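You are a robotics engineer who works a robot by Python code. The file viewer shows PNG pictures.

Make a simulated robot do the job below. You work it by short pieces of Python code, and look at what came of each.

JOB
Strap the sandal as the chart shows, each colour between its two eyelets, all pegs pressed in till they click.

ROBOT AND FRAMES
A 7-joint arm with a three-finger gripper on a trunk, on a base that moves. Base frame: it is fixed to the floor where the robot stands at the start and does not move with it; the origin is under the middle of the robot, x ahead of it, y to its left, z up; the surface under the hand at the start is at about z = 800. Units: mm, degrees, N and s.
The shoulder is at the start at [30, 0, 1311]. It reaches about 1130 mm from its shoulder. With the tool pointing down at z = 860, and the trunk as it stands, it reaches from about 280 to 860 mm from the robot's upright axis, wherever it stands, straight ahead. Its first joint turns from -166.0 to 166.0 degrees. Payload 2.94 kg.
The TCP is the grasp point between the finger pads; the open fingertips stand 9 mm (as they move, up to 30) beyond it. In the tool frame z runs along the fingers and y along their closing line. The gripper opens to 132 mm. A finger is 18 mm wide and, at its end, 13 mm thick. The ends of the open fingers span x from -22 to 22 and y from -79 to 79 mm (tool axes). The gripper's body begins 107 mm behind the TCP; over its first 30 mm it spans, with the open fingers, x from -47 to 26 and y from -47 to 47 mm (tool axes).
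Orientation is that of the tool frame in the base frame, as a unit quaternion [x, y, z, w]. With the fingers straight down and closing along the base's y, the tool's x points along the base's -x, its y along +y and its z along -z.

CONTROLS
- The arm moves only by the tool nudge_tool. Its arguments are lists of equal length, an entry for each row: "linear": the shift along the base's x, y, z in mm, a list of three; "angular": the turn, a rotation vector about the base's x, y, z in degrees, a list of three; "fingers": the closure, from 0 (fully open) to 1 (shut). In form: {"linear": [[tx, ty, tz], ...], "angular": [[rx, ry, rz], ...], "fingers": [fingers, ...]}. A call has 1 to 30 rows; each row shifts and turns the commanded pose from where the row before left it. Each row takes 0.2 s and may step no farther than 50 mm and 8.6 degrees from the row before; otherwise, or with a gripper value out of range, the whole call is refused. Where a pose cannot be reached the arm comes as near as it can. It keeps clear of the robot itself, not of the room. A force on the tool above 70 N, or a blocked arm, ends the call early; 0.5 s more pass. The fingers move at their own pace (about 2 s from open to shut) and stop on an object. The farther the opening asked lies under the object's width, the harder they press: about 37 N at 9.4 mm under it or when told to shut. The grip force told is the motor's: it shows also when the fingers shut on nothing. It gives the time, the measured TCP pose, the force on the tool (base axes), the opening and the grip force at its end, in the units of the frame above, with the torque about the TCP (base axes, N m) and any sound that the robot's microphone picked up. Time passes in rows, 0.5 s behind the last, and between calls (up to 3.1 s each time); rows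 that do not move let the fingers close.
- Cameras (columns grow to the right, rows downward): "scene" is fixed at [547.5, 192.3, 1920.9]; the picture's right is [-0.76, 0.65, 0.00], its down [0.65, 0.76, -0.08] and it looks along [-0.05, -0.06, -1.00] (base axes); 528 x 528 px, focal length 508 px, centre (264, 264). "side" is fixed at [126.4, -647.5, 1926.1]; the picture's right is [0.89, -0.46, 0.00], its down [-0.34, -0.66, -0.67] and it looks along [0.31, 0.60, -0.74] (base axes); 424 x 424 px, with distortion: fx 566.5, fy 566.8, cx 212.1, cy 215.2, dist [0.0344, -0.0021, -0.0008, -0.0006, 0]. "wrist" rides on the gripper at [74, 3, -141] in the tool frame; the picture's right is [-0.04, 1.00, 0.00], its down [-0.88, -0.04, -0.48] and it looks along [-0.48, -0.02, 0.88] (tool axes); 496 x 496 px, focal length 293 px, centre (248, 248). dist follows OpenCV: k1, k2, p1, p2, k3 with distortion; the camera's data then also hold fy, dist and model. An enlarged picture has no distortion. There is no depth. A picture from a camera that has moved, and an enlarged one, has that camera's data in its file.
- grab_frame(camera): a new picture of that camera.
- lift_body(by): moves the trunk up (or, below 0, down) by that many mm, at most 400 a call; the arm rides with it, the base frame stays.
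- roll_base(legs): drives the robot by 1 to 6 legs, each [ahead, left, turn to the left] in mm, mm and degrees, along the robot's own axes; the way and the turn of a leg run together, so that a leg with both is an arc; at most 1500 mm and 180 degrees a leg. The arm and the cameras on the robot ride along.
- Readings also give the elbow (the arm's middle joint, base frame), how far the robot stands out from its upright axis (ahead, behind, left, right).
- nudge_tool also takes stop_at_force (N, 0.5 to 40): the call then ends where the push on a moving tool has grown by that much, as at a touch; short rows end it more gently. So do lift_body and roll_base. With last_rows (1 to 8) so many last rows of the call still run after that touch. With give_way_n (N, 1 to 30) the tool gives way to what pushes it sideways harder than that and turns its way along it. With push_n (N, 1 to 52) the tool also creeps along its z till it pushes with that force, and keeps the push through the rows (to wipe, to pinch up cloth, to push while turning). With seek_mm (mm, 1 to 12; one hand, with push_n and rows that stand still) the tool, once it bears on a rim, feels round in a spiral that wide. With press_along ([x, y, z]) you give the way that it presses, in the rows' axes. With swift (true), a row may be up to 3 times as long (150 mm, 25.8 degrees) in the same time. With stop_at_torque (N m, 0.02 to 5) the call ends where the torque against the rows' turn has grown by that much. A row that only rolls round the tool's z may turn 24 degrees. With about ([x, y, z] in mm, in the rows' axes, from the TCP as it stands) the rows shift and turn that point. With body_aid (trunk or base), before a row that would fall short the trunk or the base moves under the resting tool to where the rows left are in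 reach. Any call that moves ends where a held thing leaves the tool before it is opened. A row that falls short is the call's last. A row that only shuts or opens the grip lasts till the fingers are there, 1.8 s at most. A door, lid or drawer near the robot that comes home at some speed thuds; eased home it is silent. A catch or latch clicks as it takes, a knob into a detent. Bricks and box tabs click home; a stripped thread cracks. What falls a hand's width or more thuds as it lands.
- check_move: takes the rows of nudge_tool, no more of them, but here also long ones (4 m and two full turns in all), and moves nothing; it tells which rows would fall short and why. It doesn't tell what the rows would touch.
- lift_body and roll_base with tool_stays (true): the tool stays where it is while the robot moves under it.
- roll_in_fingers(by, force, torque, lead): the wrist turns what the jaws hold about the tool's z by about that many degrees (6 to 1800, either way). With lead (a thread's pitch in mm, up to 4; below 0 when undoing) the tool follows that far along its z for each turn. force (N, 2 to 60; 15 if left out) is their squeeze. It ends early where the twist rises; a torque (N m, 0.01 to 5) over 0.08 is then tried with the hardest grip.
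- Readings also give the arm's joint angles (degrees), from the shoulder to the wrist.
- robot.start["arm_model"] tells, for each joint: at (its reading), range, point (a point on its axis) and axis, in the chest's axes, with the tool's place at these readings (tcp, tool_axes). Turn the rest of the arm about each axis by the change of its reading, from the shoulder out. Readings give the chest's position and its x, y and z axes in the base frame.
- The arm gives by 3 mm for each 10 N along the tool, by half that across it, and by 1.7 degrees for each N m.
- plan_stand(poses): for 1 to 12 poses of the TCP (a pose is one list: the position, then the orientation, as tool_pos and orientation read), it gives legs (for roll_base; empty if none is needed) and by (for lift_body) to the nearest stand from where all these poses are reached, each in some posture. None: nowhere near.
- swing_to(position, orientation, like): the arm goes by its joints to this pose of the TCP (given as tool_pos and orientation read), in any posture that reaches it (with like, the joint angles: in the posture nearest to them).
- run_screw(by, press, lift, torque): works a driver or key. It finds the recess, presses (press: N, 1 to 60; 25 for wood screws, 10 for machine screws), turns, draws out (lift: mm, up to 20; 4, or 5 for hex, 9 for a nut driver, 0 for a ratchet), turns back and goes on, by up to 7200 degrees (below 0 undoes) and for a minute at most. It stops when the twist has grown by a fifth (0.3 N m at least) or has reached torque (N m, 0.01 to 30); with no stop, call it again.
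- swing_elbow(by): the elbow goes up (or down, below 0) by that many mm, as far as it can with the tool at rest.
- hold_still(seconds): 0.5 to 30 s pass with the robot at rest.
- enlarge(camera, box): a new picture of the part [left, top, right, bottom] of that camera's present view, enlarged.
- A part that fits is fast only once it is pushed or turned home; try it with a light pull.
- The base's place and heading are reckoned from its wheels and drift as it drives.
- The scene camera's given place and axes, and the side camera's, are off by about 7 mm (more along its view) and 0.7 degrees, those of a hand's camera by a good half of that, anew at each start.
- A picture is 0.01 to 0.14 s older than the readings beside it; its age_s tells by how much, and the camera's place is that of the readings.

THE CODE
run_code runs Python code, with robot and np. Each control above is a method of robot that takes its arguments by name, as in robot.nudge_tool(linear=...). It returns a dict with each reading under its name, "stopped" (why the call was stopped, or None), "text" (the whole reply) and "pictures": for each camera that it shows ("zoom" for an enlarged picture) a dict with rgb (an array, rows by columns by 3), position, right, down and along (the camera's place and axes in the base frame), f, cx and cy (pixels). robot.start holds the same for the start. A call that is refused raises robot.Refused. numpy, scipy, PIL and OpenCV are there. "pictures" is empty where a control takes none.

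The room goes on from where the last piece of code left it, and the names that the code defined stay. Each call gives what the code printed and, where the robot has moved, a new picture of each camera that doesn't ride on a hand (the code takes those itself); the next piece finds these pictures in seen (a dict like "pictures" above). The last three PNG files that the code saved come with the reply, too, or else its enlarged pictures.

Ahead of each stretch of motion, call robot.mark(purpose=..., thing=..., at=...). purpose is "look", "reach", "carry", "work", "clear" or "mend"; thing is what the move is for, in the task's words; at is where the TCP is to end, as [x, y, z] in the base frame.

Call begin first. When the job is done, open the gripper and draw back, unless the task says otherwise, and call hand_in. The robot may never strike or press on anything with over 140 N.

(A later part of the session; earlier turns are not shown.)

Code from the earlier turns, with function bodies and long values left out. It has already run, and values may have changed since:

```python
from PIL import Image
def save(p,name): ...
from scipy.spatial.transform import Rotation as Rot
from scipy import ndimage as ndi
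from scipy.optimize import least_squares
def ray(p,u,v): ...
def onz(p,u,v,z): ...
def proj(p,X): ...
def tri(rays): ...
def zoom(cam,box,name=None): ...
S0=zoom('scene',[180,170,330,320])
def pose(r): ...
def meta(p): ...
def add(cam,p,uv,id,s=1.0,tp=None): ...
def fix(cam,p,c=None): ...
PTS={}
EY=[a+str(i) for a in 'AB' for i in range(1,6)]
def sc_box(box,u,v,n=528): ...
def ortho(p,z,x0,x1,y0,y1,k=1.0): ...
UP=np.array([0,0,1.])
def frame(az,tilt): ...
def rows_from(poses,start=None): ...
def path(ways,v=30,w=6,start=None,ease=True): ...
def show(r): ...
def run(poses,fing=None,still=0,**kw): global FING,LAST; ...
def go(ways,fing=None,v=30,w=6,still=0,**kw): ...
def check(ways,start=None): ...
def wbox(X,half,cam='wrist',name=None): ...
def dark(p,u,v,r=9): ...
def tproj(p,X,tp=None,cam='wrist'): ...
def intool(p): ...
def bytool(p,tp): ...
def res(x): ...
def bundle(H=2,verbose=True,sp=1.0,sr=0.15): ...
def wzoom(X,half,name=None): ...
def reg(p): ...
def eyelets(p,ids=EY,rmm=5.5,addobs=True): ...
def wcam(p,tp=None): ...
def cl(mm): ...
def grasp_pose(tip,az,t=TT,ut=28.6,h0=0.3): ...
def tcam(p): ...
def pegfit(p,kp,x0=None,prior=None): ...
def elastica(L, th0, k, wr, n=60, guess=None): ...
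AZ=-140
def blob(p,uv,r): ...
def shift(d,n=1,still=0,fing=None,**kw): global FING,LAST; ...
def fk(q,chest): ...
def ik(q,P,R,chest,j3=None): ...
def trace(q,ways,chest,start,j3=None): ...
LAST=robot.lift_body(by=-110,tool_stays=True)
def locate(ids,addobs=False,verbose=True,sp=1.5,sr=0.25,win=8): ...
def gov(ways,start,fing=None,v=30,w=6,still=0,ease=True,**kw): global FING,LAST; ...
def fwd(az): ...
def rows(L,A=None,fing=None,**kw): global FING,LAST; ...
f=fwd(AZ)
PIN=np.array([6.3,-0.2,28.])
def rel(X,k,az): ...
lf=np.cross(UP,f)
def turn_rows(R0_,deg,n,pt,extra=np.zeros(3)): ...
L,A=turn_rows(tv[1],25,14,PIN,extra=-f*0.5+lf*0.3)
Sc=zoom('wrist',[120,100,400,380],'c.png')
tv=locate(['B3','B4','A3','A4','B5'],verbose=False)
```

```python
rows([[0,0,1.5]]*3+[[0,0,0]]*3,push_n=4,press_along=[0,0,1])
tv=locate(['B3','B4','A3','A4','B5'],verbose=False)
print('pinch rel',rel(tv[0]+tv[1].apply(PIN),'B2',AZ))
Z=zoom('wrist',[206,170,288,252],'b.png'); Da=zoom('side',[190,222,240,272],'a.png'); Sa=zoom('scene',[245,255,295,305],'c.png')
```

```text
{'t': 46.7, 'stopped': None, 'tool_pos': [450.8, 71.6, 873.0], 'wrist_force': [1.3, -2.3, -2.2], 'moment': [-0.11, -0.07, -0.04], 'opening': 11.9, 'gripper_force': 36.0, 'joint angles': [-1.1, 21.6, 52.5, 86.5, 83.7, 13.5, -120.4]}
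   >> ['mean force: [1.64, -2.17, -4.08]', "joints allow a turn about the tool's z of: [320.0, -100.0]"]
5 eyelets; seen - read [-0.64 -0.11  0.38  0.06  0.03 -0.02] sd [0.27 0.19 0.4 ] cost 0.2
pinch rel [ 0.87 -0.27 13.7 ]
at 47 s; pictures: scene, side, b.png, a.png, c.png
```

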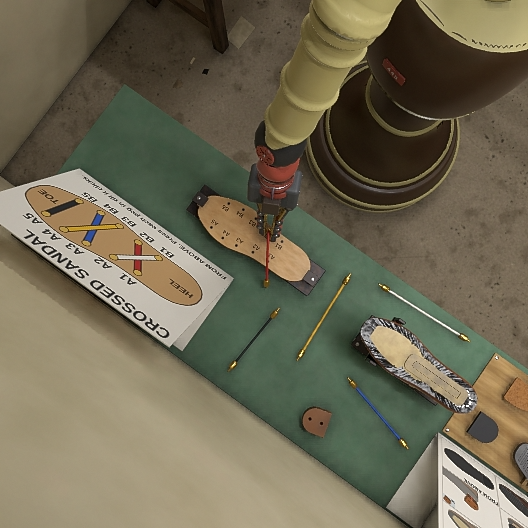

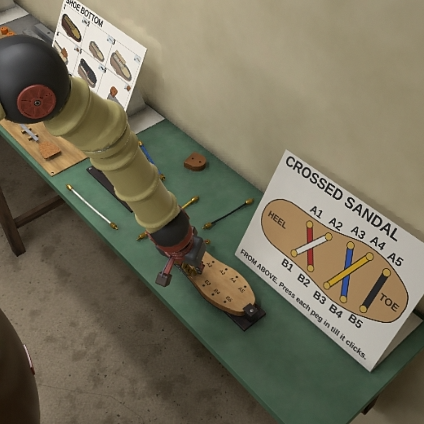

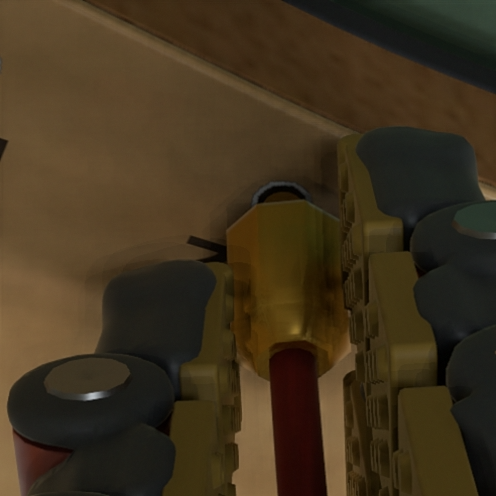

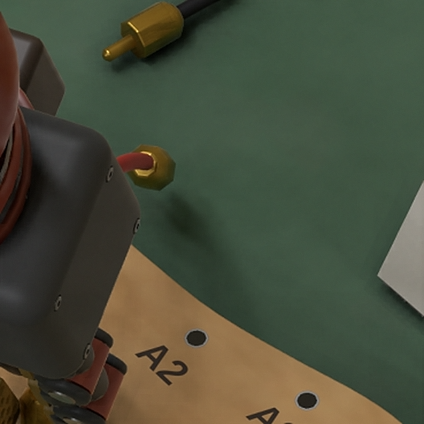

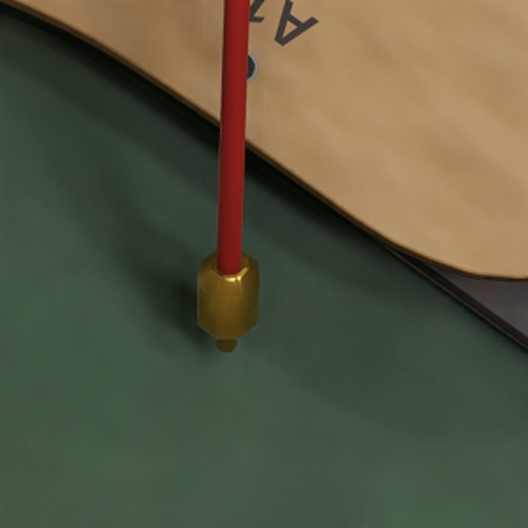

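```python
import io,contextlib
def quiet(fn,*a,**k):
    with contextlib.redirect_stdout(io.StringIO()): return fn(*a,**k)
def heard(r): return [l for l in r['text'].split('\n') if 'heard' in l or 'stopped' in l or 'reach' in l]
robot.mark(purpose='work',thing='press the red strap peg home in B2',at=[450,71,868])
for i in range(9):
    r=quiet(rows,[[0,0,-1.5],[0,0,0],[0,0,0]])
    tv=quiet(locate,['B3','B4','A3','A4','B5'],verbose=False)
    print(i,rel(tv[0]+tv[1].apply(PIN),'B2',AZ),r['tool_pos'],r['wrist_force'],r.get('mean force'),heard(r))
    if r['wrist_force'][2]>20: break
Z=zoom('wrist',[206,170,288,252],'b.png')
```

```text
0 [ 0.84 -0.19 13.69] [450.9, 71.4, 873.0] [-2.9, -1.4, 5.0] [-1.58, -1.19, 3.56] []
1 [ 0.85 -0.21 13.58] [450.8, 71.4, 872.9] [-2.3, -2.4, 9.0] [-2.01, -2.02, 7.68] []
2 [ 0.84 -0.21 13.5 ] [450.8, 71.4, 872.8] [-2.4, -2.4, 8.1] [-1.71, -1.81, 8.39] []
3 [ 0.89 -0.18 12.74] [450.1, 71.3, 871.7] [-2.0, -1.3, 11.3] [-2.53, -1.82, 11.43] []
4 [ 1.06 -0.17 10.68] [449.8, 72.0, 871.4] [-3.8, -2.0, 10.1] [-2.28, -1.69, 11.89] []
5 [ 1.11 -0.12  9.39] [450.1, 70.6, 868.5] [-2.5, -2.0, 10.1] [-2.49, -1.89, 10.33] []
6 [ 1.12 -0.14  8.77] [450.1, 70.6, 868.0] [-4.3, -3.8, 13.1] [-4.59, -3.19, 12.77] []
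7 [ 1.18 -0.07  8.81] [450.5, 71.3, 868.4] [-4.8, -2.6, 16.0] [-4.32, -2.0, 15.55] []
8 [ 1.18 -0.07  8.86] [450.6, 71.3, 868.4] [-5.4, -2.6, 18.2] [-5.85, -3.28, 18.21] []
at 54 s; pictures: scene, side, b.png
```

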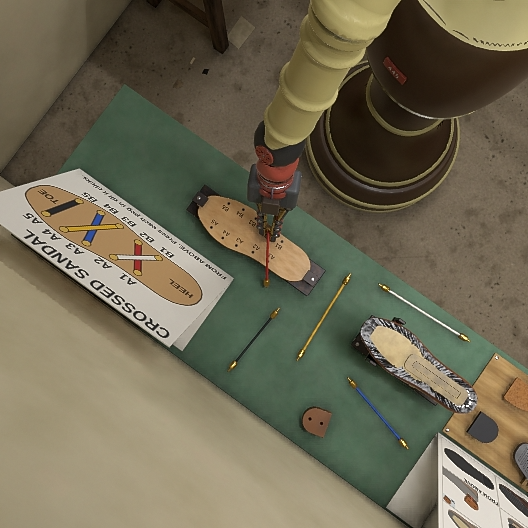

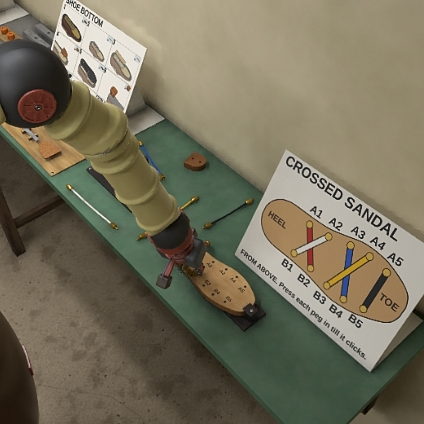

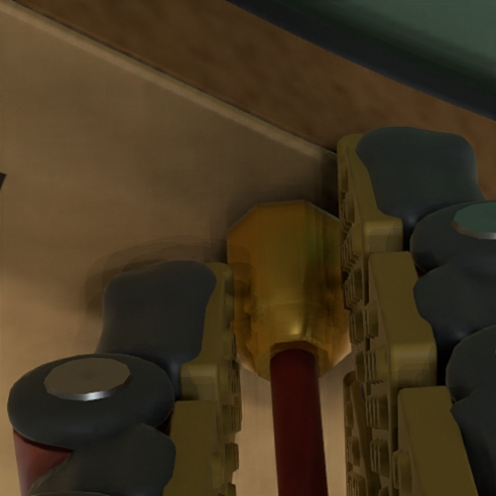

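```python
robot.mark(purpose='mend',thing='lift the red strap peg clear of B2 to press it home again',at=[450,71,881])
for i,dz in enumerate([8,2,2,2,3,4,4,3,2]):
    r=quiet(rows,[[0,0,dz/2]]*2+[[0,0,0],[0,0,0]])
    tv=quiet(locate,['B3','B4','A3','A4','B5'],verbose=False); q=rel(tv[0]+tv[1].apply(PIN),'B2',AZ)
    print(i,dz,q,r['tool_pos'],r['wrist_force'],r.get('mean force'),heard(r))
    if q[2]>19.5: break
Z=zoom('wrist',[206,170,288,252],'b.png'); zoom('side',[180,256,212,288],'a.png');
```

```text
0 8 [ 1.1  -0.1   8.82] [450.6, 71.4, 868.5] [-0.8, -3.2, 2.0] [-2.38, -3.46, 2.09] []
1 2 [ 1.08 -0.08  8.85] [450.8, 71.5, 868.5] [-1.2, -2.4, -6.3] [-1.96, -2.49, -6.75] []
2 2 [ 1.03 -0.09  9.75] [451.3, 70.8, 869.6] [-1.7, -2.2, -11.6] [-1.53, -1.63, -11.25] []
3 2 [ 0.78 -0.2  12.1 ] [451.4, 72.3, 871.6] [-0.4, -3.5, -10.8] [-0.87, -2.73, -11.66] []
4 3 [ 0.78 -0.25 18.33] [449.8, 70.2, 877.9] [1.3, 0.6, 0.3] [0.02, -0.49, 0.39] ['heard: pop']
5 4 [ 0.61  0.68 22.36] [451.5, 71.7, 881.3] [0.2, 1.0, -1.0] [0.0, -0.16, -0.06] []
at 60 s; pictures: scene, side, b.png, a.png
```

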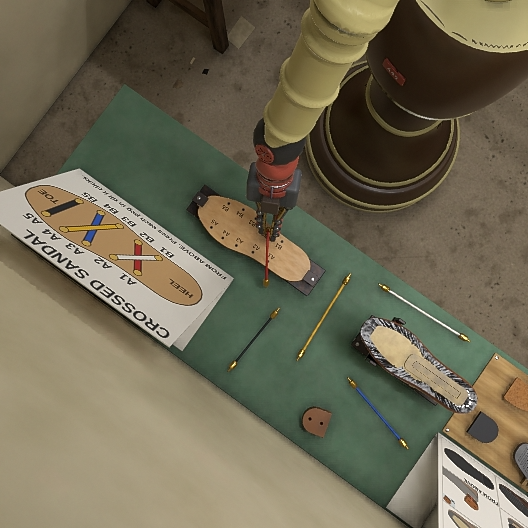

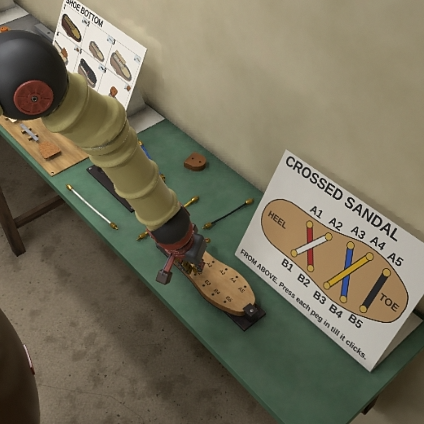

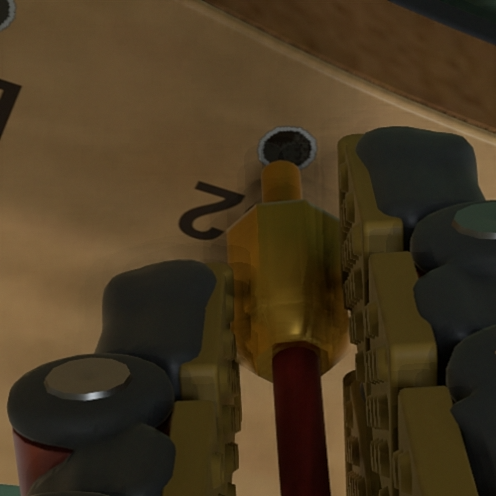

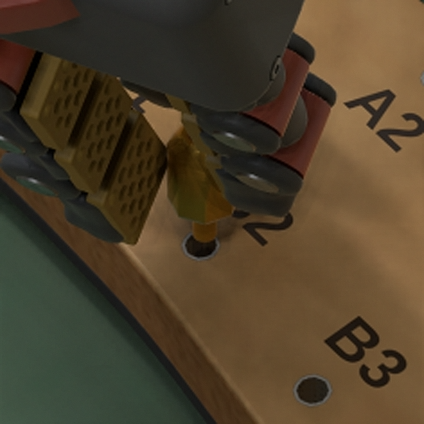

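```python
robot.mark(purpose='work',thing='press the red strap peg home in B2',at=[450,71,868])
d=f*0.4-lf*0.8
rows([d+[0,0,-0.5]]+[[0,0,-1.3]]*5,stop_at_force=6)
if not LAST['stopped']:
    rows([[0,0,0]]*9,push_n=17,press_along=[0,0,-1])
tv=quiet(locate,['B3','B4','A3','A4','B5'],verbose=False); print(rel(tv[0]+tv[1].apply(PIN),'B2',AZ))
Z=zoom('wrist',[206,170,288,252],'b.png')
```

```text
{'t': 61.5, 'stopped': None, 'tool_pos': [450.4, 71.3, 876.8], 'wrist_force': [0.5, -0.5, 2.2], 'moment': [-0.01, -0.04, 0.01], 'opening': 11.9, 'gripper_force': 36.6, 'joint angles': [-1.0, 21.1, 52.7, 86.5, 82.6, 13.8, -119.5]}
   >> ["joints allow a turn about the tool's z of: [320.0, -100.0]"]
{'t': 63.6, 'stopped': None, 'tool_pos': [449.3, 71.7, 868.5], 'wrist_force': [-4.2, -2.4, 18.1], 'moment': [0.11, 0.01, 0.01], 'opening': 11.9, 'gripper_force': 35.4, 'joint angles': [-0.9, 21.7, 54.3, 84.5, 83.4, 14.0, -120.2]}
   >> ['mean force: [-0.95, -1.08, 11.32]', "joints allow a turn about the tool's z of: [330.0, -100.0]", 'heard: snap']
[ 1.22 -0.16  8.96]
at 64 s; pictures: scene, side, b.png
```

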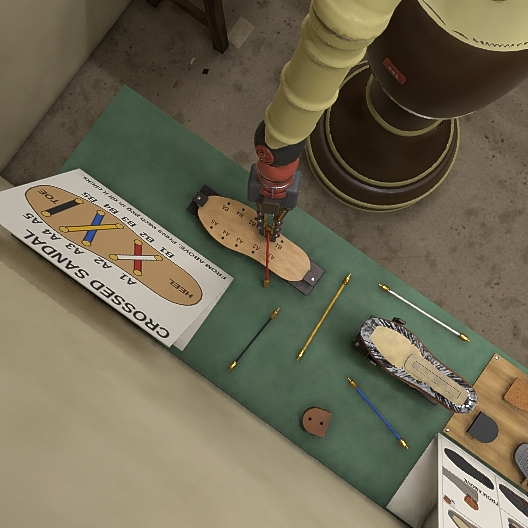

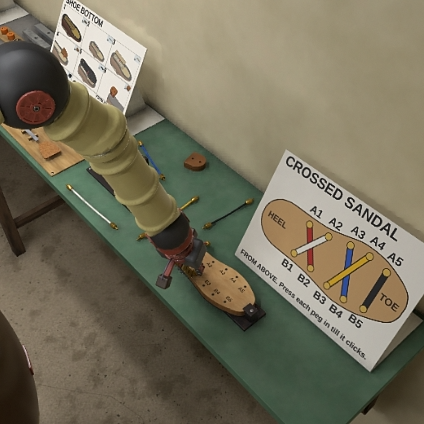

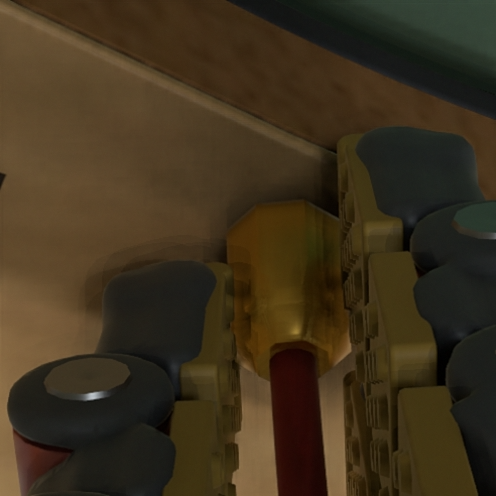

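```python
def fz(r): return (r.get('mean force') or r['wrist_force'])[2]
def tug():
    F=LAST['wrist_force'][2]
    for i in range(5):
        dz=max((F+4.5)/3.6 if F>6 else (F+4.5)/4.4,0.5)
        r=quiet(rows,[[0,0,dz/2]]*2+[[0,0,0]]*2); F=fz(r); print('up',round(dz,1),'force',r.get('mean force'),r['tool_pos'],heard(r))
        if F<-2.2: return True
    return False
robot.mark(purpose='work',thing='light pull on the red strap peg in B2',at=[450,71,869])
print(tug())
tv=quiet(locate,['B3','B4','A3','A4','B5'],verbose=False); print(rel(tv[0]+tv[1].apply(PIN),'B2',AZ))
Da=zoom('side',[205,228,233,256],'a.png'); Sa=zoom('scene',[253,268,281,296],'c.png')
```

```text
up 6.3 force [1.06, -2.96, 1.46] [449.2, 71.8, 868.5] []
up 1.4 force [0.69, -4.07, -2.84] [449.3, 71.9, 868.6] []
True
[ 1.18 -0.23  8.84]
at 65 s; pictures: scene, side, a.png, c.png
```

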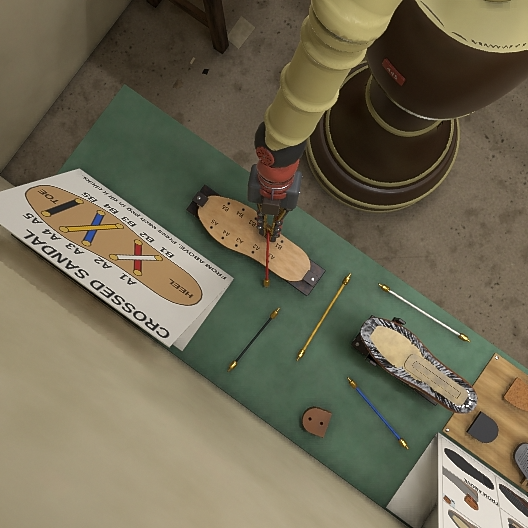

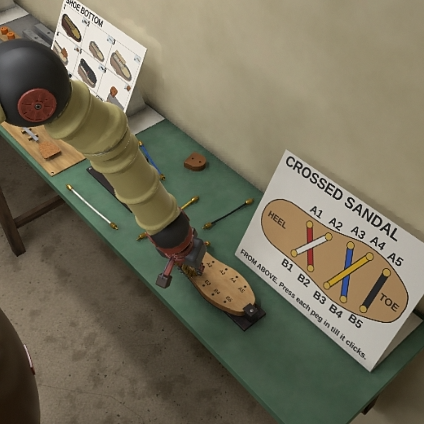

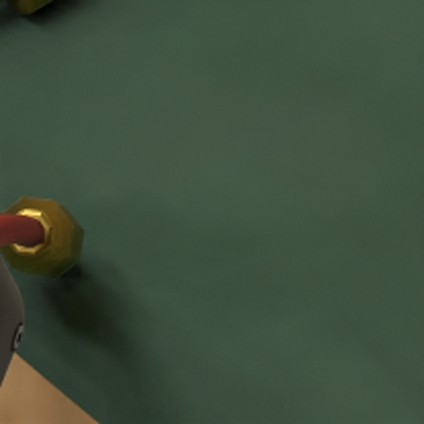

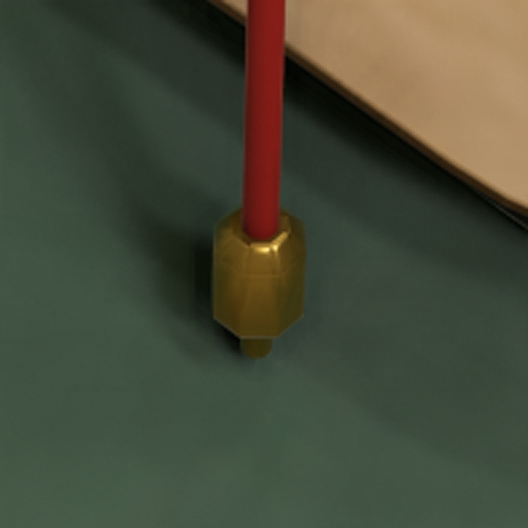

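```python
def freepeg(Sa,sroot,stip,Da,droot):
    X,e=tri([ray(fix('scene',Sa),*sroot),ray(fix('side',Da),*droot)])
    o,d=ray(fix('scene',Sa),*stip); b=(X-o)@d; h=np.linalg.norm(np.cross(X-o,d)); Y=o+d*(b+np.sqrt(max(27.3**2-h*h,0)))
    p=(Y-X)/np.linalg.norm(Y-X); print('root',X,np.round(e,2),'tip',Y,'az',np.degrees(np.arctan2(p[1],p[0])),'el',np.degrees(np.arcsin(p[2])))
    return X,p
Xr,pr=freepeg(Sa,(262,229),(256,352),Da,(31,229))
d=Xr-PTS['B2']; print(np.hypot(*d[:2]),np.degrees(np.arctan2(d[1],d[0])))
print(proj(fix('side',Da),[Xr+17*pr,Xr+28*pr]))
```

```text
root [525.49 151.47 824.98] [0.15 0.15] tip [536.29 162.97 802.7 ] az 46.80413192944839 el -54.69335963001574
104.48815558527167 47.41304161154968
[[ 46.91 237.6 ]
 [ 57.58 243.05]]
at 65 s; pictures: none, as the robot has not moved
```

```python
ZS=PTS['B2'][2]; ZT=799.8
om=ortho(fix('scene',S0),ZS,380,600,-110,250,2.0)
hs=om.astype(float); m=(hs[...,0]-hs[...,2]>35)&(hs[...,0]>110)&(hs[...,0]>hs[...,1]+15)
lab,n=ndi.label(ndi.binary_opening(m,iterations=2)); m=ndi.binary_fill_holes(lab==np.argmax(np.bincount(lab.flat)[1:])+1)
SD=(ndi.distance_transform_edt(~m)-ndi.distance_transform_edt(m))/2
def sole_d(X):
    X=np.asarray(X); h=ndi.map_coordinates(SD,[(600-X[...,0])*2,(250-X[...,1])*2],order=1,mode='constant',cval=60); v=X[...,2]-ZS
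    return np.where((h>0)&(v>0),np.hypot(h,v),np.maximum(h,v))
print({k:round(float(ndi.map_coordinates(SD,[[(600-PTS[k][0])*2],[(250-PTS[k][1])*2]],order=1)[0]),1) for k in EY})
def finger_pts(g):
    P=[]
    for us,sg in (((4,22),1),((-22,-4),1),((-9,9),-1)):
        for z in (29.5,25,20,15,10,5,0,-6,-12,-20,-30,-40):
            th=13 if z>12 else 19
            for u in np.linspace(*us,4):
                for y in (0,th/2,th): P.append([u,sg*(g/2+y),z])
    return np.array(P)
def cand(X,p,psi,a,u,eng,az0):
    """tool pose gripping the peg (root X, direction p); a>0: pin toward the tool's +x"""
    y=np.cross(-UP,fwd(az0)); y-=(y@p)*p; y/=np.linalg.norm(y); y=Rot.from_rotvec(p*np.radians(psi)).apply(y)
    z=Rot.from_rotvec(-y*np.radians(a)).apply(p); R=Rot.from_matrix(np.stack([np.cross(y,z),y,z],1))
    G=X+(2.7+eng)*p
    return G-R.apply([u,0,29.3]),R
FP=finger_pts(19); out=[]
for psi in range(-180,180,15):
    for a in range(-40,41,5):
        for u in (-6.5,0,6.5):
            P_,R_=cand(Xr,pr,psi,a,u,6.5,-133); W=P_+R_.apply(FP)
            c=min(sole_d(W).min(),W[:,2].min()-ZT)
            pt=R_.inv().apply(pr); ins=min((R_.inv().apply(Xr+17*pr-P_)-FP[FP[:,2]>29])@pt)
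            tilt=np.degrees(np.arccos(-R_.apply([0,0,1])[2]))
            if ins>1.5: out.append((round(float(c),1),psi,a,u,round(ins,1),round(tilt)))
for o in sorted(out,reverse=True)[:25]: print(o)
print([o for o in sorted(out,reverse=True) if abs(o[1])<=60][:12])
Image.fromarray((om*(0.5+0.5*m[...,None])).astype(np.uint8)).save('a.png')
```

```text
{'A1': -11.4, 'A2': -11.1, 'A3': -10.9, 'A4': -11.4, 'A5': -10.9, 'B1': -11.4, 'B2': -11.3, 'B3': -11.3, 'B4': -11.3, 'B5': -10.5}
(7.7, -165, 10, -6.5, np.float64(2.7), 26)
(6.8, 45, -10, 6.5, np.float64(2.7), 29)
(5.3, 45, -5, 6.5, np.float64(5.1), 32)
(5.0, -165, 5, -6.5, np.float64(5.1), 30)
(4.7, -150, 10, -6.5, np.float64(2.7), 27)
(4.2, 30, -10, 6.5, np.float64(2.7), 27)
(3.9, 45, 0, 6.5, np.float64(7.6), 35)
(3.3, -165, 15, 0, np.float64(1.9), 21)
(3.2, 60, -10, 6.5, np.float64(2.7), 31)
(3.2, -180, 10, -6.5, np.float64(2.7), 25)
(2.8, -165, 0, -6.5, np.float64(7.6), 35)
(2.4, 45, -15, 0, np.float64(1.9), 27)
(2.3, 30, -5, 6.5, np.float64(5.1), 31)
(2.0, -150, 5, -6.5, np.float64(5.1), 31)
(2.0, -165, 10, 0, np.float64(3.8), 26)
(1.9, -180, 5, -6.5, np.float64(5.1), 30)
(1.6, 45, 5, 6.5, np.float64(6.2), 39)
(1.6, -165, -5, -6.5, np.float64(6.2), 40)
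(1.2, 60, -15, 0, np.float64(1.9), 30)
(1.1, 45, -10, 0, np.float64(3.8), 29)
(1.0, -180, 15, 0, np.float64(1.9), 20)
(0.9, 60, -5, 6.5, np.float64(5.1), 33)
(0.9, 30, 0, 6.5, np.float64(7.6), 35)
(0.6, -150, 15, 0, np.float64(1.9), 23)
(0.4, -180, 0, -6.5, np.float64(7.6), 35)
[(6.8, 45, -10, 6.5, np.float64(2.7), 29), (5.3, 45, -5, 6.5, np.float64(5.1), 32), (4.2, 30, -10, 6.5, np.float64(2.7), 27), (3.9, 45, 0, 6.5, np.float64(7.6), 35), (3.2, 60, -10, 6.5, np.float64(2.7), 31), (2.4, 45, -15, 0, np.float64(1.9), 27), (2.3, 30, -5, 6.5, np.float64(5.1), 31), (1.6, 45, 5, 6.5, np.float64(6.2), 39), (1.2, 60, -15, 0, np.float64(1.9), 30), (1.1, 45, -10, 0, np.float64(3.8), 29), (0.9, 60, -5, 6.5, np.float64(5.1), 33), (0.9, 30, 0, 6.5, np.float64(7.6), 35)]
at 65 s; pictures: a.png
```

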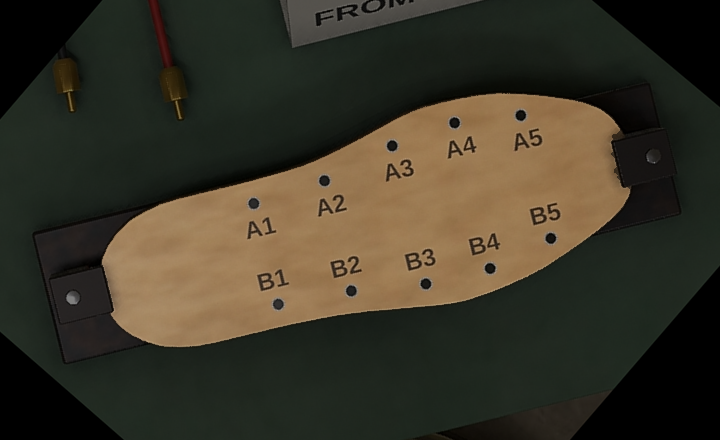

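```python
Pg,Rg=cand(Xr,pr,45,-9,6.0,6.5,-133); zg=Rg.apply([0,0,1]); print(Pg,Rg.apply([1,0,0]),zg,sole_d(Pg+Rg.apply(FP)).min())
p0,r0=tv
mid=Rot.from_rotvec(0.5*(Rg*r0.inv()).as_rotvec())*r0
ways=[(p0-r0.apply([0,0,25])+[0,0,30],r0),((p0+Pg)/2+[-8,-8,75],mid),(Pg-45*zg+[0,0,12],Rg),(Pg-30*zg,Rg)]
check(ways+[(Pg,Rg)],tv)
robot.mark(purpose='clear',thing='red strap peg in B2',at=[float(v) for v in ways[0][0]])
rows([[0,0,-0.5]],fing=cl(32)); 
if LAST['opening']<28: rows([[0,0,0]])
robot.mark(purpose='reach',thing='free peg of the red strap',at=[float(v) for v in Pg])
gov(ways,tv,v=22,w=5,still=1)
tv=locate(['A1','A2','B1','B3','A3'],verbose=False)
Z=wzoom(Xr+10*pr,50,'b.png'); Da=zoom('side',[190,222,240,272],'a.png'); zoom('wrist',[0,0,496,496],'c.png')
print(proj(wcam(Z,tv),[Xr,Xr+17*pr,Xr+28*pr]))
```

```text
[527.61 142.91 844.63] [-0.96 -0.01 -0.28] [ 0.25  0.43 -0.87] 6.019280639965664
every row is in reach
{'t': 67.2, 'stopped': None, 'tool_pos': [450.9, 72.2, 868.3], 'wrist_force': [0.4, -0.1, 0.0], 'moment': [-0.05, 0.01, -0.02], 'opening': 32.1, 'gripper_force': 0.1, 'joint angles': [-1.1, 21.5, 54.0, 85.0, 82.8, 13.6, -119.5]}
   >> ["joints allow a turn about the tool's z of: [330.0, -100.0]"]
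{'t': 70.8, 'stopped': None, 'tool_pos': [520.7, 131.1, 870.3], 'wrist_force': [0.3, -0.5, 0.2], 'moment': [-0.01, 0.0, -0.02], 'opening': 32.1, 'gripper_force': 0.1, 'joint angles': [-1.7, 40.9, 30.0, 86.7, 78.6, 25.6, -76.6]}
   >> ["joints allow a turn about the tool's z of: [250.0, -130.0]"]
4 eyelets; seen - read [ 0.11 -0.22  0.53  0.03  0.01 -0.07] sd [0.17 0.16 0.31] cost 0.2
[[248.16 257.04]
 [247.06 235.34]
 [246.43 222.91]]
at 71 s; pictures: scene, side, b.png, a.png, c.png
```

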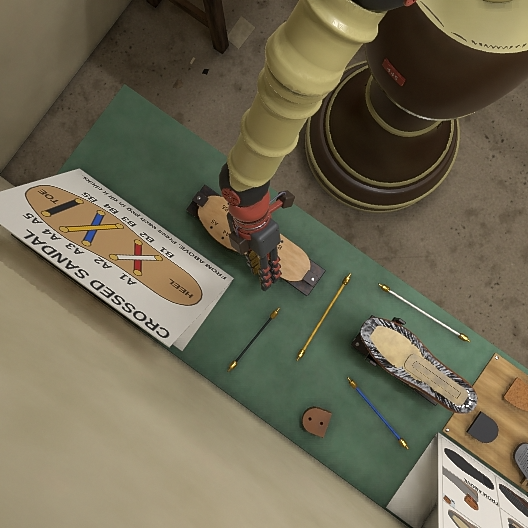

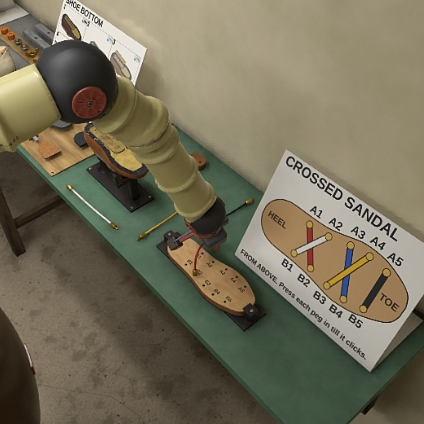

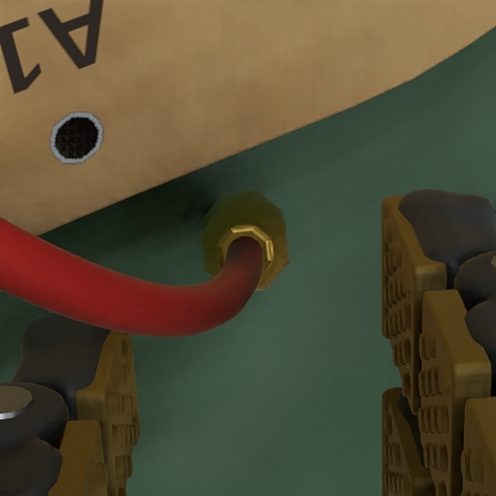

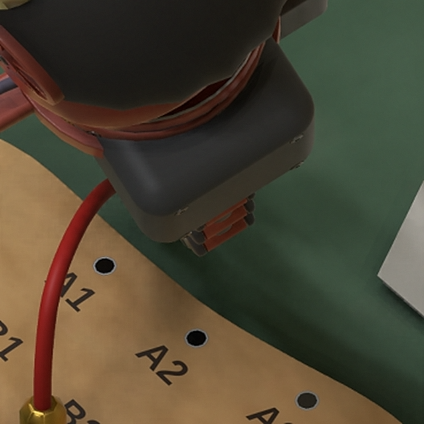

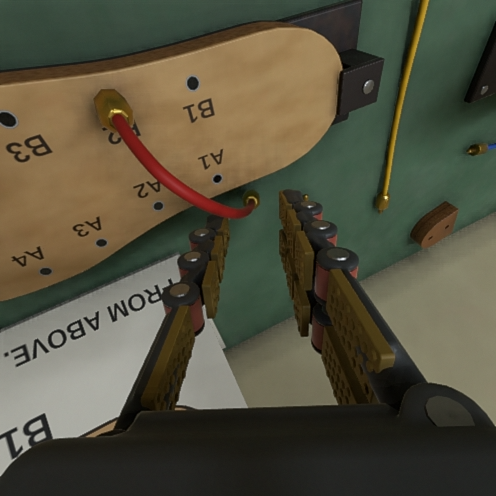

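```python
def onray(q,uv,X):
    o,d=ray(q,*uv); return o+d*((X-o)@d)
q=wcam(Z,tv); X1=onray(q,(247,252),Xr); X2=onray(q,(244.5,232),Xr+17*pr); p1=(X2-X1)/np.linalg.norm(X2-X1); print(X1-Xr,p1,pr)
Pg2=Pg+(X1-Xr)
gov([(Pg2,Rg)],tv,fing=cl(20),v=6,stop_at_force=4)
tv=locate(['A1','A2','B1','B3','A3'],verbose=False); print(tv[0]-Pg2, tv[1].inv().apply(X1+9.2*p1-tv[0]))
Z=zoom('wrist',[206,180,288,262],'b.png')
```

```text
[-0.56 -0.02 -0.44] [ 0.41  0.41 -0.82] [ 0.4   0.42 -0.82]
{'t': 72.6, 'stopped': None, 'tool_pos': [525.6, 142.1, 844.0], 'wrist_force': [0.0, 0.1, 0.8], 'moment': [0.01, 0.01, -0.02], 'opening': 19.9, 'gripper_force': 0.1, 'joint angles': [-2.9, 43.7, 31.4, 83.3, 81.4, 24.8, -78.0]}
   >> ["joints allow a turn about the tool's z of: [250.0, -130.0]"]
A2 [-6.56 -3.68] area 11.3 REJECTED
3 eyelets; seen - read [ 0.84 -0.75  0.72  0.02 -0.02  0.05] sd [0.15 0.09 0.29] cost 0.5
[-0.62 -1.54  0.53] [ 5.52  0.93 30.54]
at 73 s; pictures: scene, side, b.png
```

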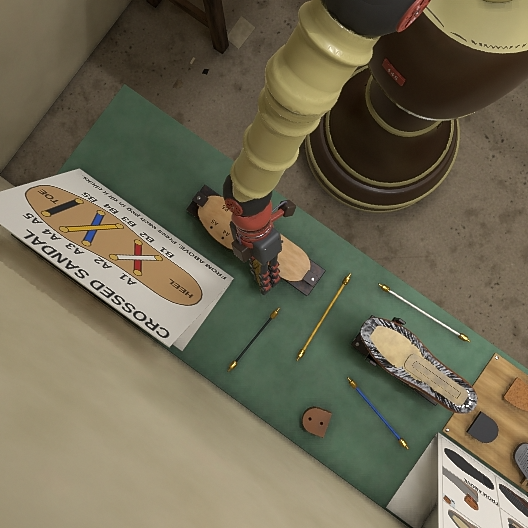

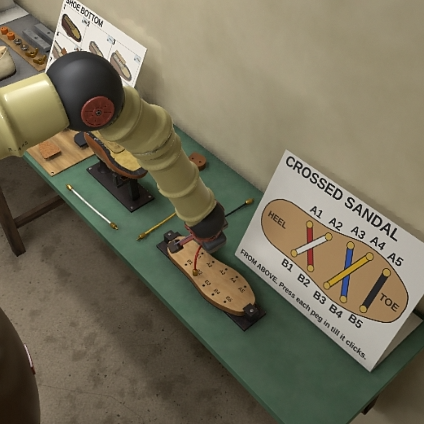

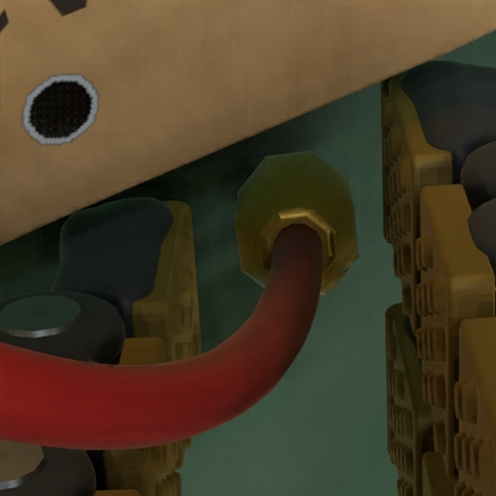

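```python
rows([Pg2-tv[0],[0,0,0]])
rows([[0,0,0]],fing=cl(3))
tv=locate(['A1','B1','B3','A3'],verbose=False); print(tv[0]-Pg2)
Z=zoom('wrist',[206,180,288,262],'b.png'); Sa=zoom('scene',[250,266,286,302],'a.png')
```

```text
{'t': 73.2, 'stopped': None, 'tool_pos': [529.1, 143.8, 841.8], 'wrist_force': [0.8, -0.1, 0.5], 'moment': [0.0, -0.02, 0.02], 'opening': 19.9, 'gripper_force': 0.1, 'joint angles': [-3.1, 44.2, 31.2, 82.9, 81.1, 24.8, -77.6]}
   >> ["joints allow a turn about the tool's z of: [250.0, -130.0]"]
{'t': 74.1, 'stopped': None, 'tool_pos': [527.3, 144.0, 842.1], 'wrist_force': [-0.4, -0.1, 0.3], 'moment': [-0.02, 0.02, -0.03], 'opening': 12.4, 'gripper_force': 26.0, 'joint angles': [-3.1, 44.2, 31.1, 83.0, 81.0, 24.7, -77.4]}
   >> ['mean force: [-0.47, 0.38, -0.12]', "joints allow a turn about the tool's z of: [250.0, -130.0]"]
3 eyelets; seen - read [ 0.45 -0.67  0.6   0.04 -0.    0.  ] sd [0.15 0.09 0.29] cost 0.3
[ 0.69  0.44 -1.48]
at 74 s; pictures: scene, side, b.png, a.png
```

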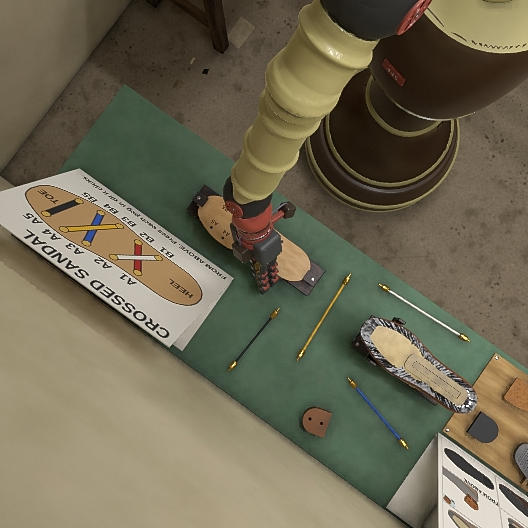

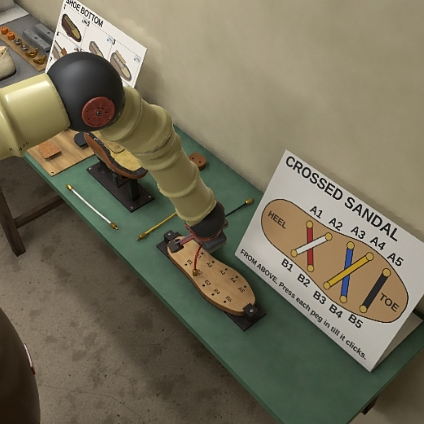

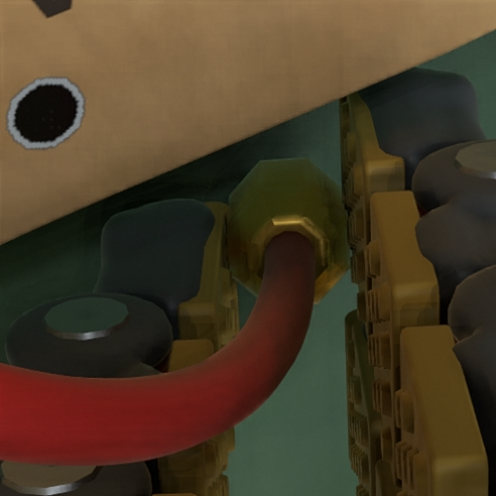

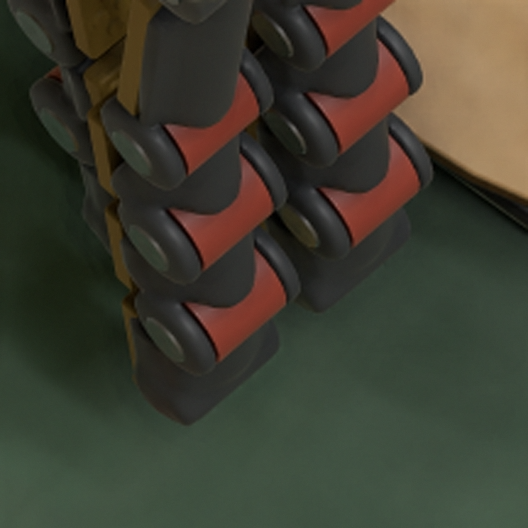

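```python
def held(Z,tv,uvroot,uvbase,Xguess):
    q=wcam(Z,tv); X1=onray(q,uvroot,Xguess); o,d=ray(q,*uvbase); b=(X1-o)@d; h=np.linalg.norm(np.cross(X1-o,d))
    X2=o+d*(b+np.sqrt(17**2-h*h)); root=tv[1].inv().apply(X1-tv[0]); D=tv[1].inv().apply(X2-X1)/17
    print('root',root,'dir',D,'a',np.degrees(np.arctan2(D[0],D[2])),'tip',root+28*D); return root,D
ROOT,D=held(Z,tv,(290,247),(287,217),X1)
def upright(R,D,yaw=0):
    p=R.apply(D); ax=np.cross(p,-UP); ang=np.arctan2(np.linalg.norm(ax),p@-UP)
    return Rot.from_rotvec(UP*np.radians(yaw))*Rot.from_rotvec(ax/np.linalg.norm(ax)*ang)*R
T=ROOT+28*D; Ri=upright(tv[1],D); print(Ri.apply([1,0,0]),Ri.apply([0,0,1]))
def slerp(a,b,t): return Rot.from_rotvec(t*(b*a.inv()).as_rotvec())*a
tip0=tv[0]+tv[1].apply(T); hovP=PTS['A1']+[0,0,6]-Ri.apply(T)
Ra=slerp(tv[1],Ri,0.25); Rb=slerp(tv[1],Ri,0.6)
ways=[(tip0+[-2,-2,22]-Ra.apply(T),Ra),(np.r_[0.6*tip0[:2]+0.4*PTS['A1'][:2],ZS+12]-Rb.apply(T),Rb),(hovP,Ri)]
print([round(float(sole_d(P_+R_.apply(np.r_[finger_pts(12),[T]])).min()),1) for P_,R_ in path(ways,12,4,start=tv)])
check(ways,tv)
robot.mark(purpose='carry',thing='second red strap peg to eyelet A1',at=[float(v) for v in hovP])
gov(ways,tv,v=12,w=4,still=2)
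tv=locate(['B1','A2','B3','A3','B4','A4'],verbose=False); print('tip rel',tv[0]+tv[1].apply(T)-PTS['A1'],tv[1].apply(D))
Z=zoom('wrist',[206,180,288,262],'b.png'); Da=wbox(PTS['A1']+[0,0,20],20,'side','a.png'); zoom('wrist',[0,0,496,496],'c.png')
print(proj(fix('side',Da),[tv[0]+tv[1].apply(T),tv[0]+tv[1].apply(ROOT),PTS['A1']]))
```

```text
root [ 8.02  0.01 18.7 ] dir [-0.21 -0.01  0.98] a -12.398857518716305 tip [ 2.01 -0.31 46.04]
[-0.98 -0.02  0.21] [-0.21  0.01 -0.98]
[7.3, 9.5, 11.9, 13.9, 17.4, 20.6, 20.6, 14.0, 9.2, 7.5, 6.6, 6.0]
every row is in reach
{'t': 77.1, 'stopped': None, 'tool_pos': [509.2, 125.1, 883.1], 'wrist_force': [0.5, -0.6, -0.9], 'moment': [0.05, -0.02, -0.01], 'opening': 12.4, 'gripper_force': 26.8, 'joint angles': [-10.4, 58.3, 4.2, 80.6, 3.3, 48.7, 6.8]}
   >> ['mean force: [0.14, -0.05, -0.5]', "joints allow a turn about the tool's z of: [160.0, -170.0]"]
6 eyelets; seen - read [ 0.57 -0.75 -0.64  0.03  0.   -0.06] sd [0.25 0.21 0.46] cost 0.4
tip rel [-0.53  0.95  6.55] [ 0. -0. -1.]
[[211.26 249.17]
 [209.55 172.06]
 [215.51 268.89]]
at 77 s; pictures: scene, side, b.png, a.png, c.png
```

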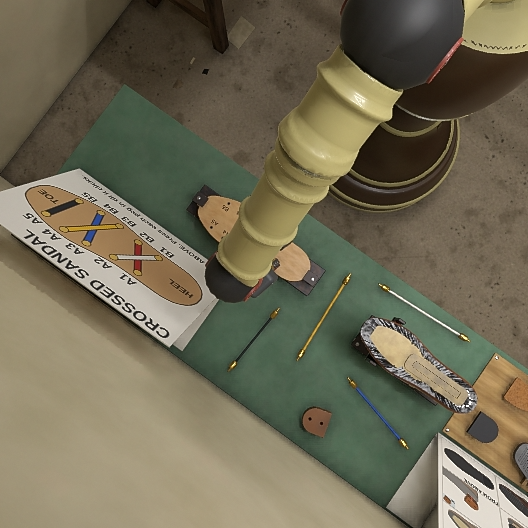

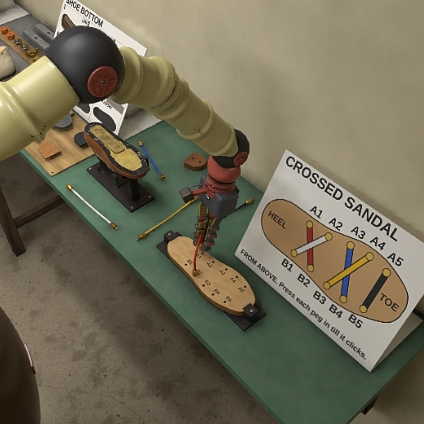

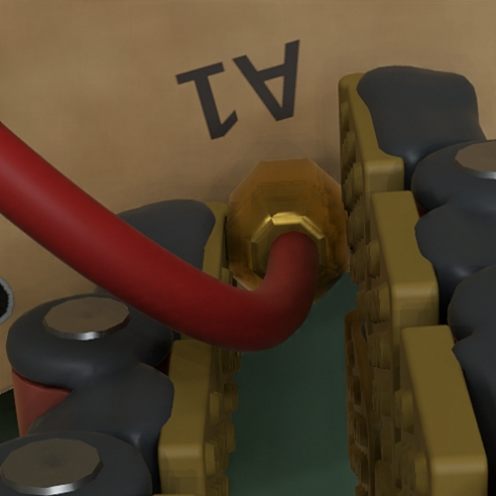

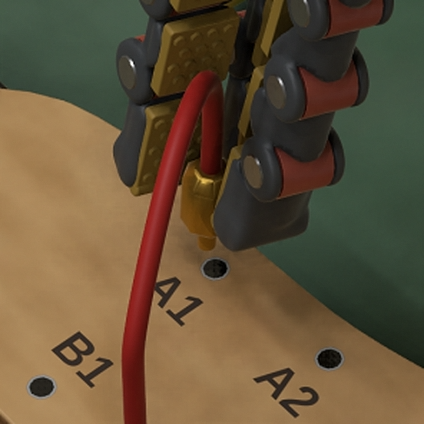

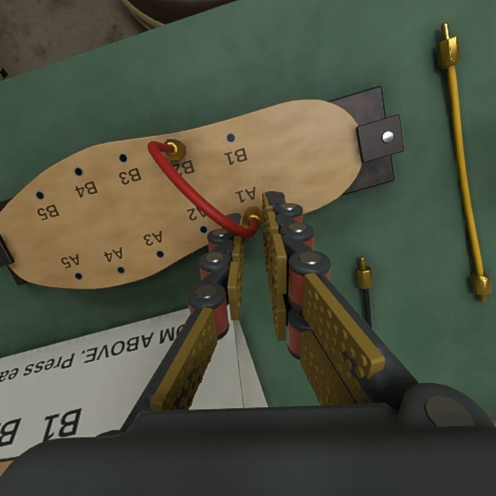

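```python
Da=wbox(PTS['A1']+[0,0,16],9,'side','a.png'); qd=fix('side',Da)
print(proj(qd,[tv[0]+tv[1].apply(T),tv[0]+tv[1].apply(ROOT+17*D),tv[0]+tv[1].apply(ROOT),PTS['A1']]))
b=blob(Da,proj(qd,PTS['A1']),50); print(b)
```

```text
[[211.69 251.48]
 [210.69 206.64]
 [209.13 136.28]
 [218.04 280.93]]
(np.float64(0.4404855285173482), array([217.6 , 280.97]), 1092)
at 77 s; pictures: a.png
```

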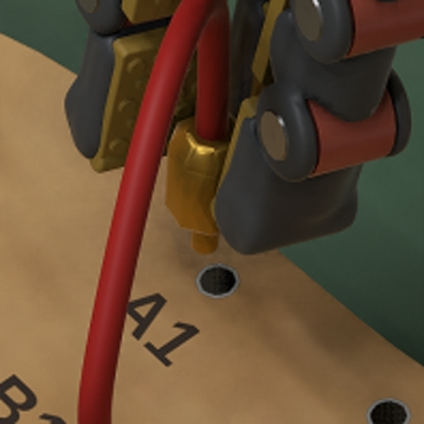

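```python
def fitpeg(obs,X0,p0):
    """obs: (camera, uv, mm from the root, sigma px)"""
    def un(x): p=p0+x[3]*e1+x[4]*e2; return X0+x[:3],p/np.linalg.norm(p)
    e1=np.cross(p0,[0.3,0.9,0.1]); e1/=np.linalg.norm(e1); e2=np.cross(p0,e1)
    def res(x):
        X,p=un(x); return np.r_[np.concatenate([(proj(q,X+l*p)-uv)/s for q,uv,l,s in obs]),x[:3]/5,x[3:]/0.3]
    s=least_squares(res,np.zeros(5)); X,p=un(s.x); print('fit root',X,'dir',p,'cost',round(s.cost,1),'sd',np.sqrt(np.diag(np.linalg.inv(s.jac.T@s.jac)))); return X,p
q=wcam(Z,tv)
X,p=fitpeg([(q,(288,245),0,2),(q,(287,217),17,2),(qd,(211,133),0,2.5),(qd,(205,250),27.6,1.5)],tv[0]+tv[1].apply(ROOT),tv[1].apply(D))
ROOT=tv[1].inv().apply(X-tv[0]); D=tv[1].inv().apply(p); T=ROOT+28*D; print(ROOT,D,T,X+28*p-PTS['A1'])
Ri=upright(tv[1],D)
robot.mark(purpose='work',thing='second red strap peg into eyelet A1',at=[float(v) for v in PTS['A1']+[0,0,-11]-Ri.apply(T)])
gov([(PTS['A1']+[0,0,3]-Ri.apply(T),Ri)],tv,v=2.5,w=2,still=1)
tv=locate(['B1','B3','A3','B4','A4'],verbose=False); e=tv[0]+tv[1].apply(T)-PTS['A1']; print('tip rel',e)
Da=wbox(PTS['A1']+[0,0,16],9,'side','a.png')
```

```text
fit root [497.85 124.15 866.44] dir [-0.03  0.01 -1.  ] cost 4.0 sd [0.19 0.18 0.45 0.01 0.01]
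[ 8.21 -0.16 18.2 ] [-0.19 -0.    0.98] [ 2.9  -0.17 45.69] [-1.32  1.08  7.08]
{'t': 78.0, 'stopped': None, 'tool_pos': [507.6, 123.4, 878.7], 'wrist_force': [-0.3, -0.3, 0.0], 'moment': [-0.03, -0.03, 0.03], 'opening': 12.4, 'gripper_force': 26.8, 'joint angles': [-10.5, 57.4, 4.9, 82.0, 2.7, 45.9, 7.4]}
   >> ["joints allow a turn about the tool's z of: [160.0, -180.0]"]
5 eyelets; seen - read [ 1.    0.15  0.22 -0.03  0.03 -0.03] sd [0.25 0.22 0.48] cost 0.3
tip rel [-1.17  0.07  3.19]
at 78 s; pictures: scene, side, a.png
```

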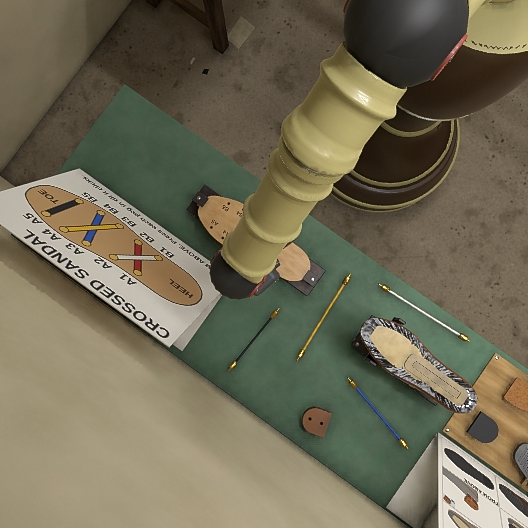

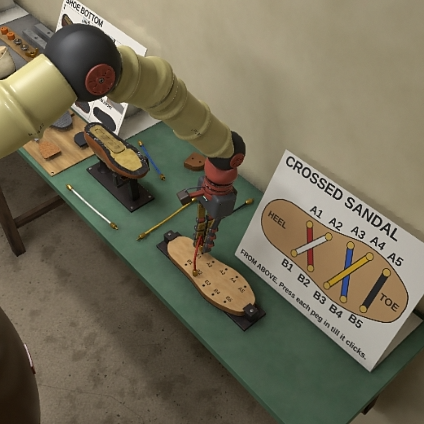

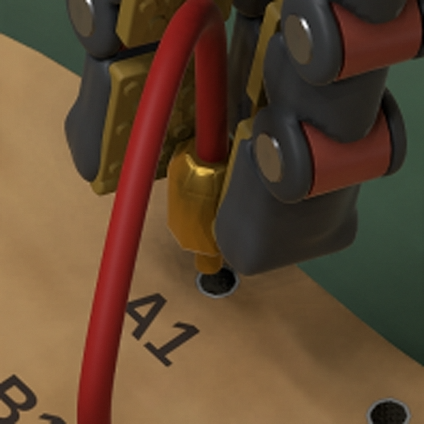

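```python
rows([[1.2,-0.07,-0.6]]+[[0,0,-1.3]]*5,stop_at_force=5)
tv=locate(['B1','B3','A3','B4','A4'],verbose=False); e=tv[0]+tv[1].apply(T)-PTS['A1']; print('tip rel',e)
if e[2]<-2.5:
    rows([[0,0,0]]*10,push_n=17,press_along=[0,0,-1])
    tv=locate(['B1','B3','A3','B4','A4'],verbose=False); e=tv[0]+tv[1].apply(T)-PTS['A1']; print('tip rel',e,'finger gap',sole_d(tv[0]+tv[1].apply(finger_pts(12))).min())
Da=wbox(PTS['A1']+[0,0,16],9,'side','a.png'); Z=zoom('wrist',[206,180,288,262],'b.png')
```

```text
{'t': 79.5, 'stopped': None, 'tool_pos': [510.5, 122.1, 871.4], 'wrist_force': [-1.5, -0.3, 2.1], 'moment': [-0.01, 0.06, 0.01], 'opening': 12.4, 'gripper_force': 26.5, 'joint angles': [-10.5, 58.4, 4.9, 80.9, 2.6, 46.1, 7.4]}
   >> ["joints allow a turn about the tool's z of: [160.0, -180.0]"]
5 eyelets; seen - read [ 0.32  1.54  1.02  0.02 -0.01  0.01] sd [0.23 0.2  0.47] cost 0.8
tip rel [ 0.9  -0.08 -3.27]
{'t': 81.8, 'stopped': None, 'tool_pos': [511.7, 122.6, 863.1], 'wrist_force': [-2.6, -1.4, 15.0], 'moment': [-0.04, 0.24, -0.02], 'opening': 11.5, 'gripper_force': 26.9, 'joint angles': [-10.5, 59.7, 5.0, 79.8, 2.6, 46.1, 7.4]}
   >> ['mean force: [-2.52, -1.67, 11.93]', "joints allow a turn about the tool's z of: [160.0, -180.0]", 'heard: snap']
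5 eyelets; seen - read [-0.43  1.21  0.19  0.05  0.02  0.03] sd [0.2  0.17 0.45] cost 0.5
tip rel [  1.32   0.11 -12.39] finger gap 1.2939848610930085
at 82 s; pictures: scene, side, a.png, b.png
```

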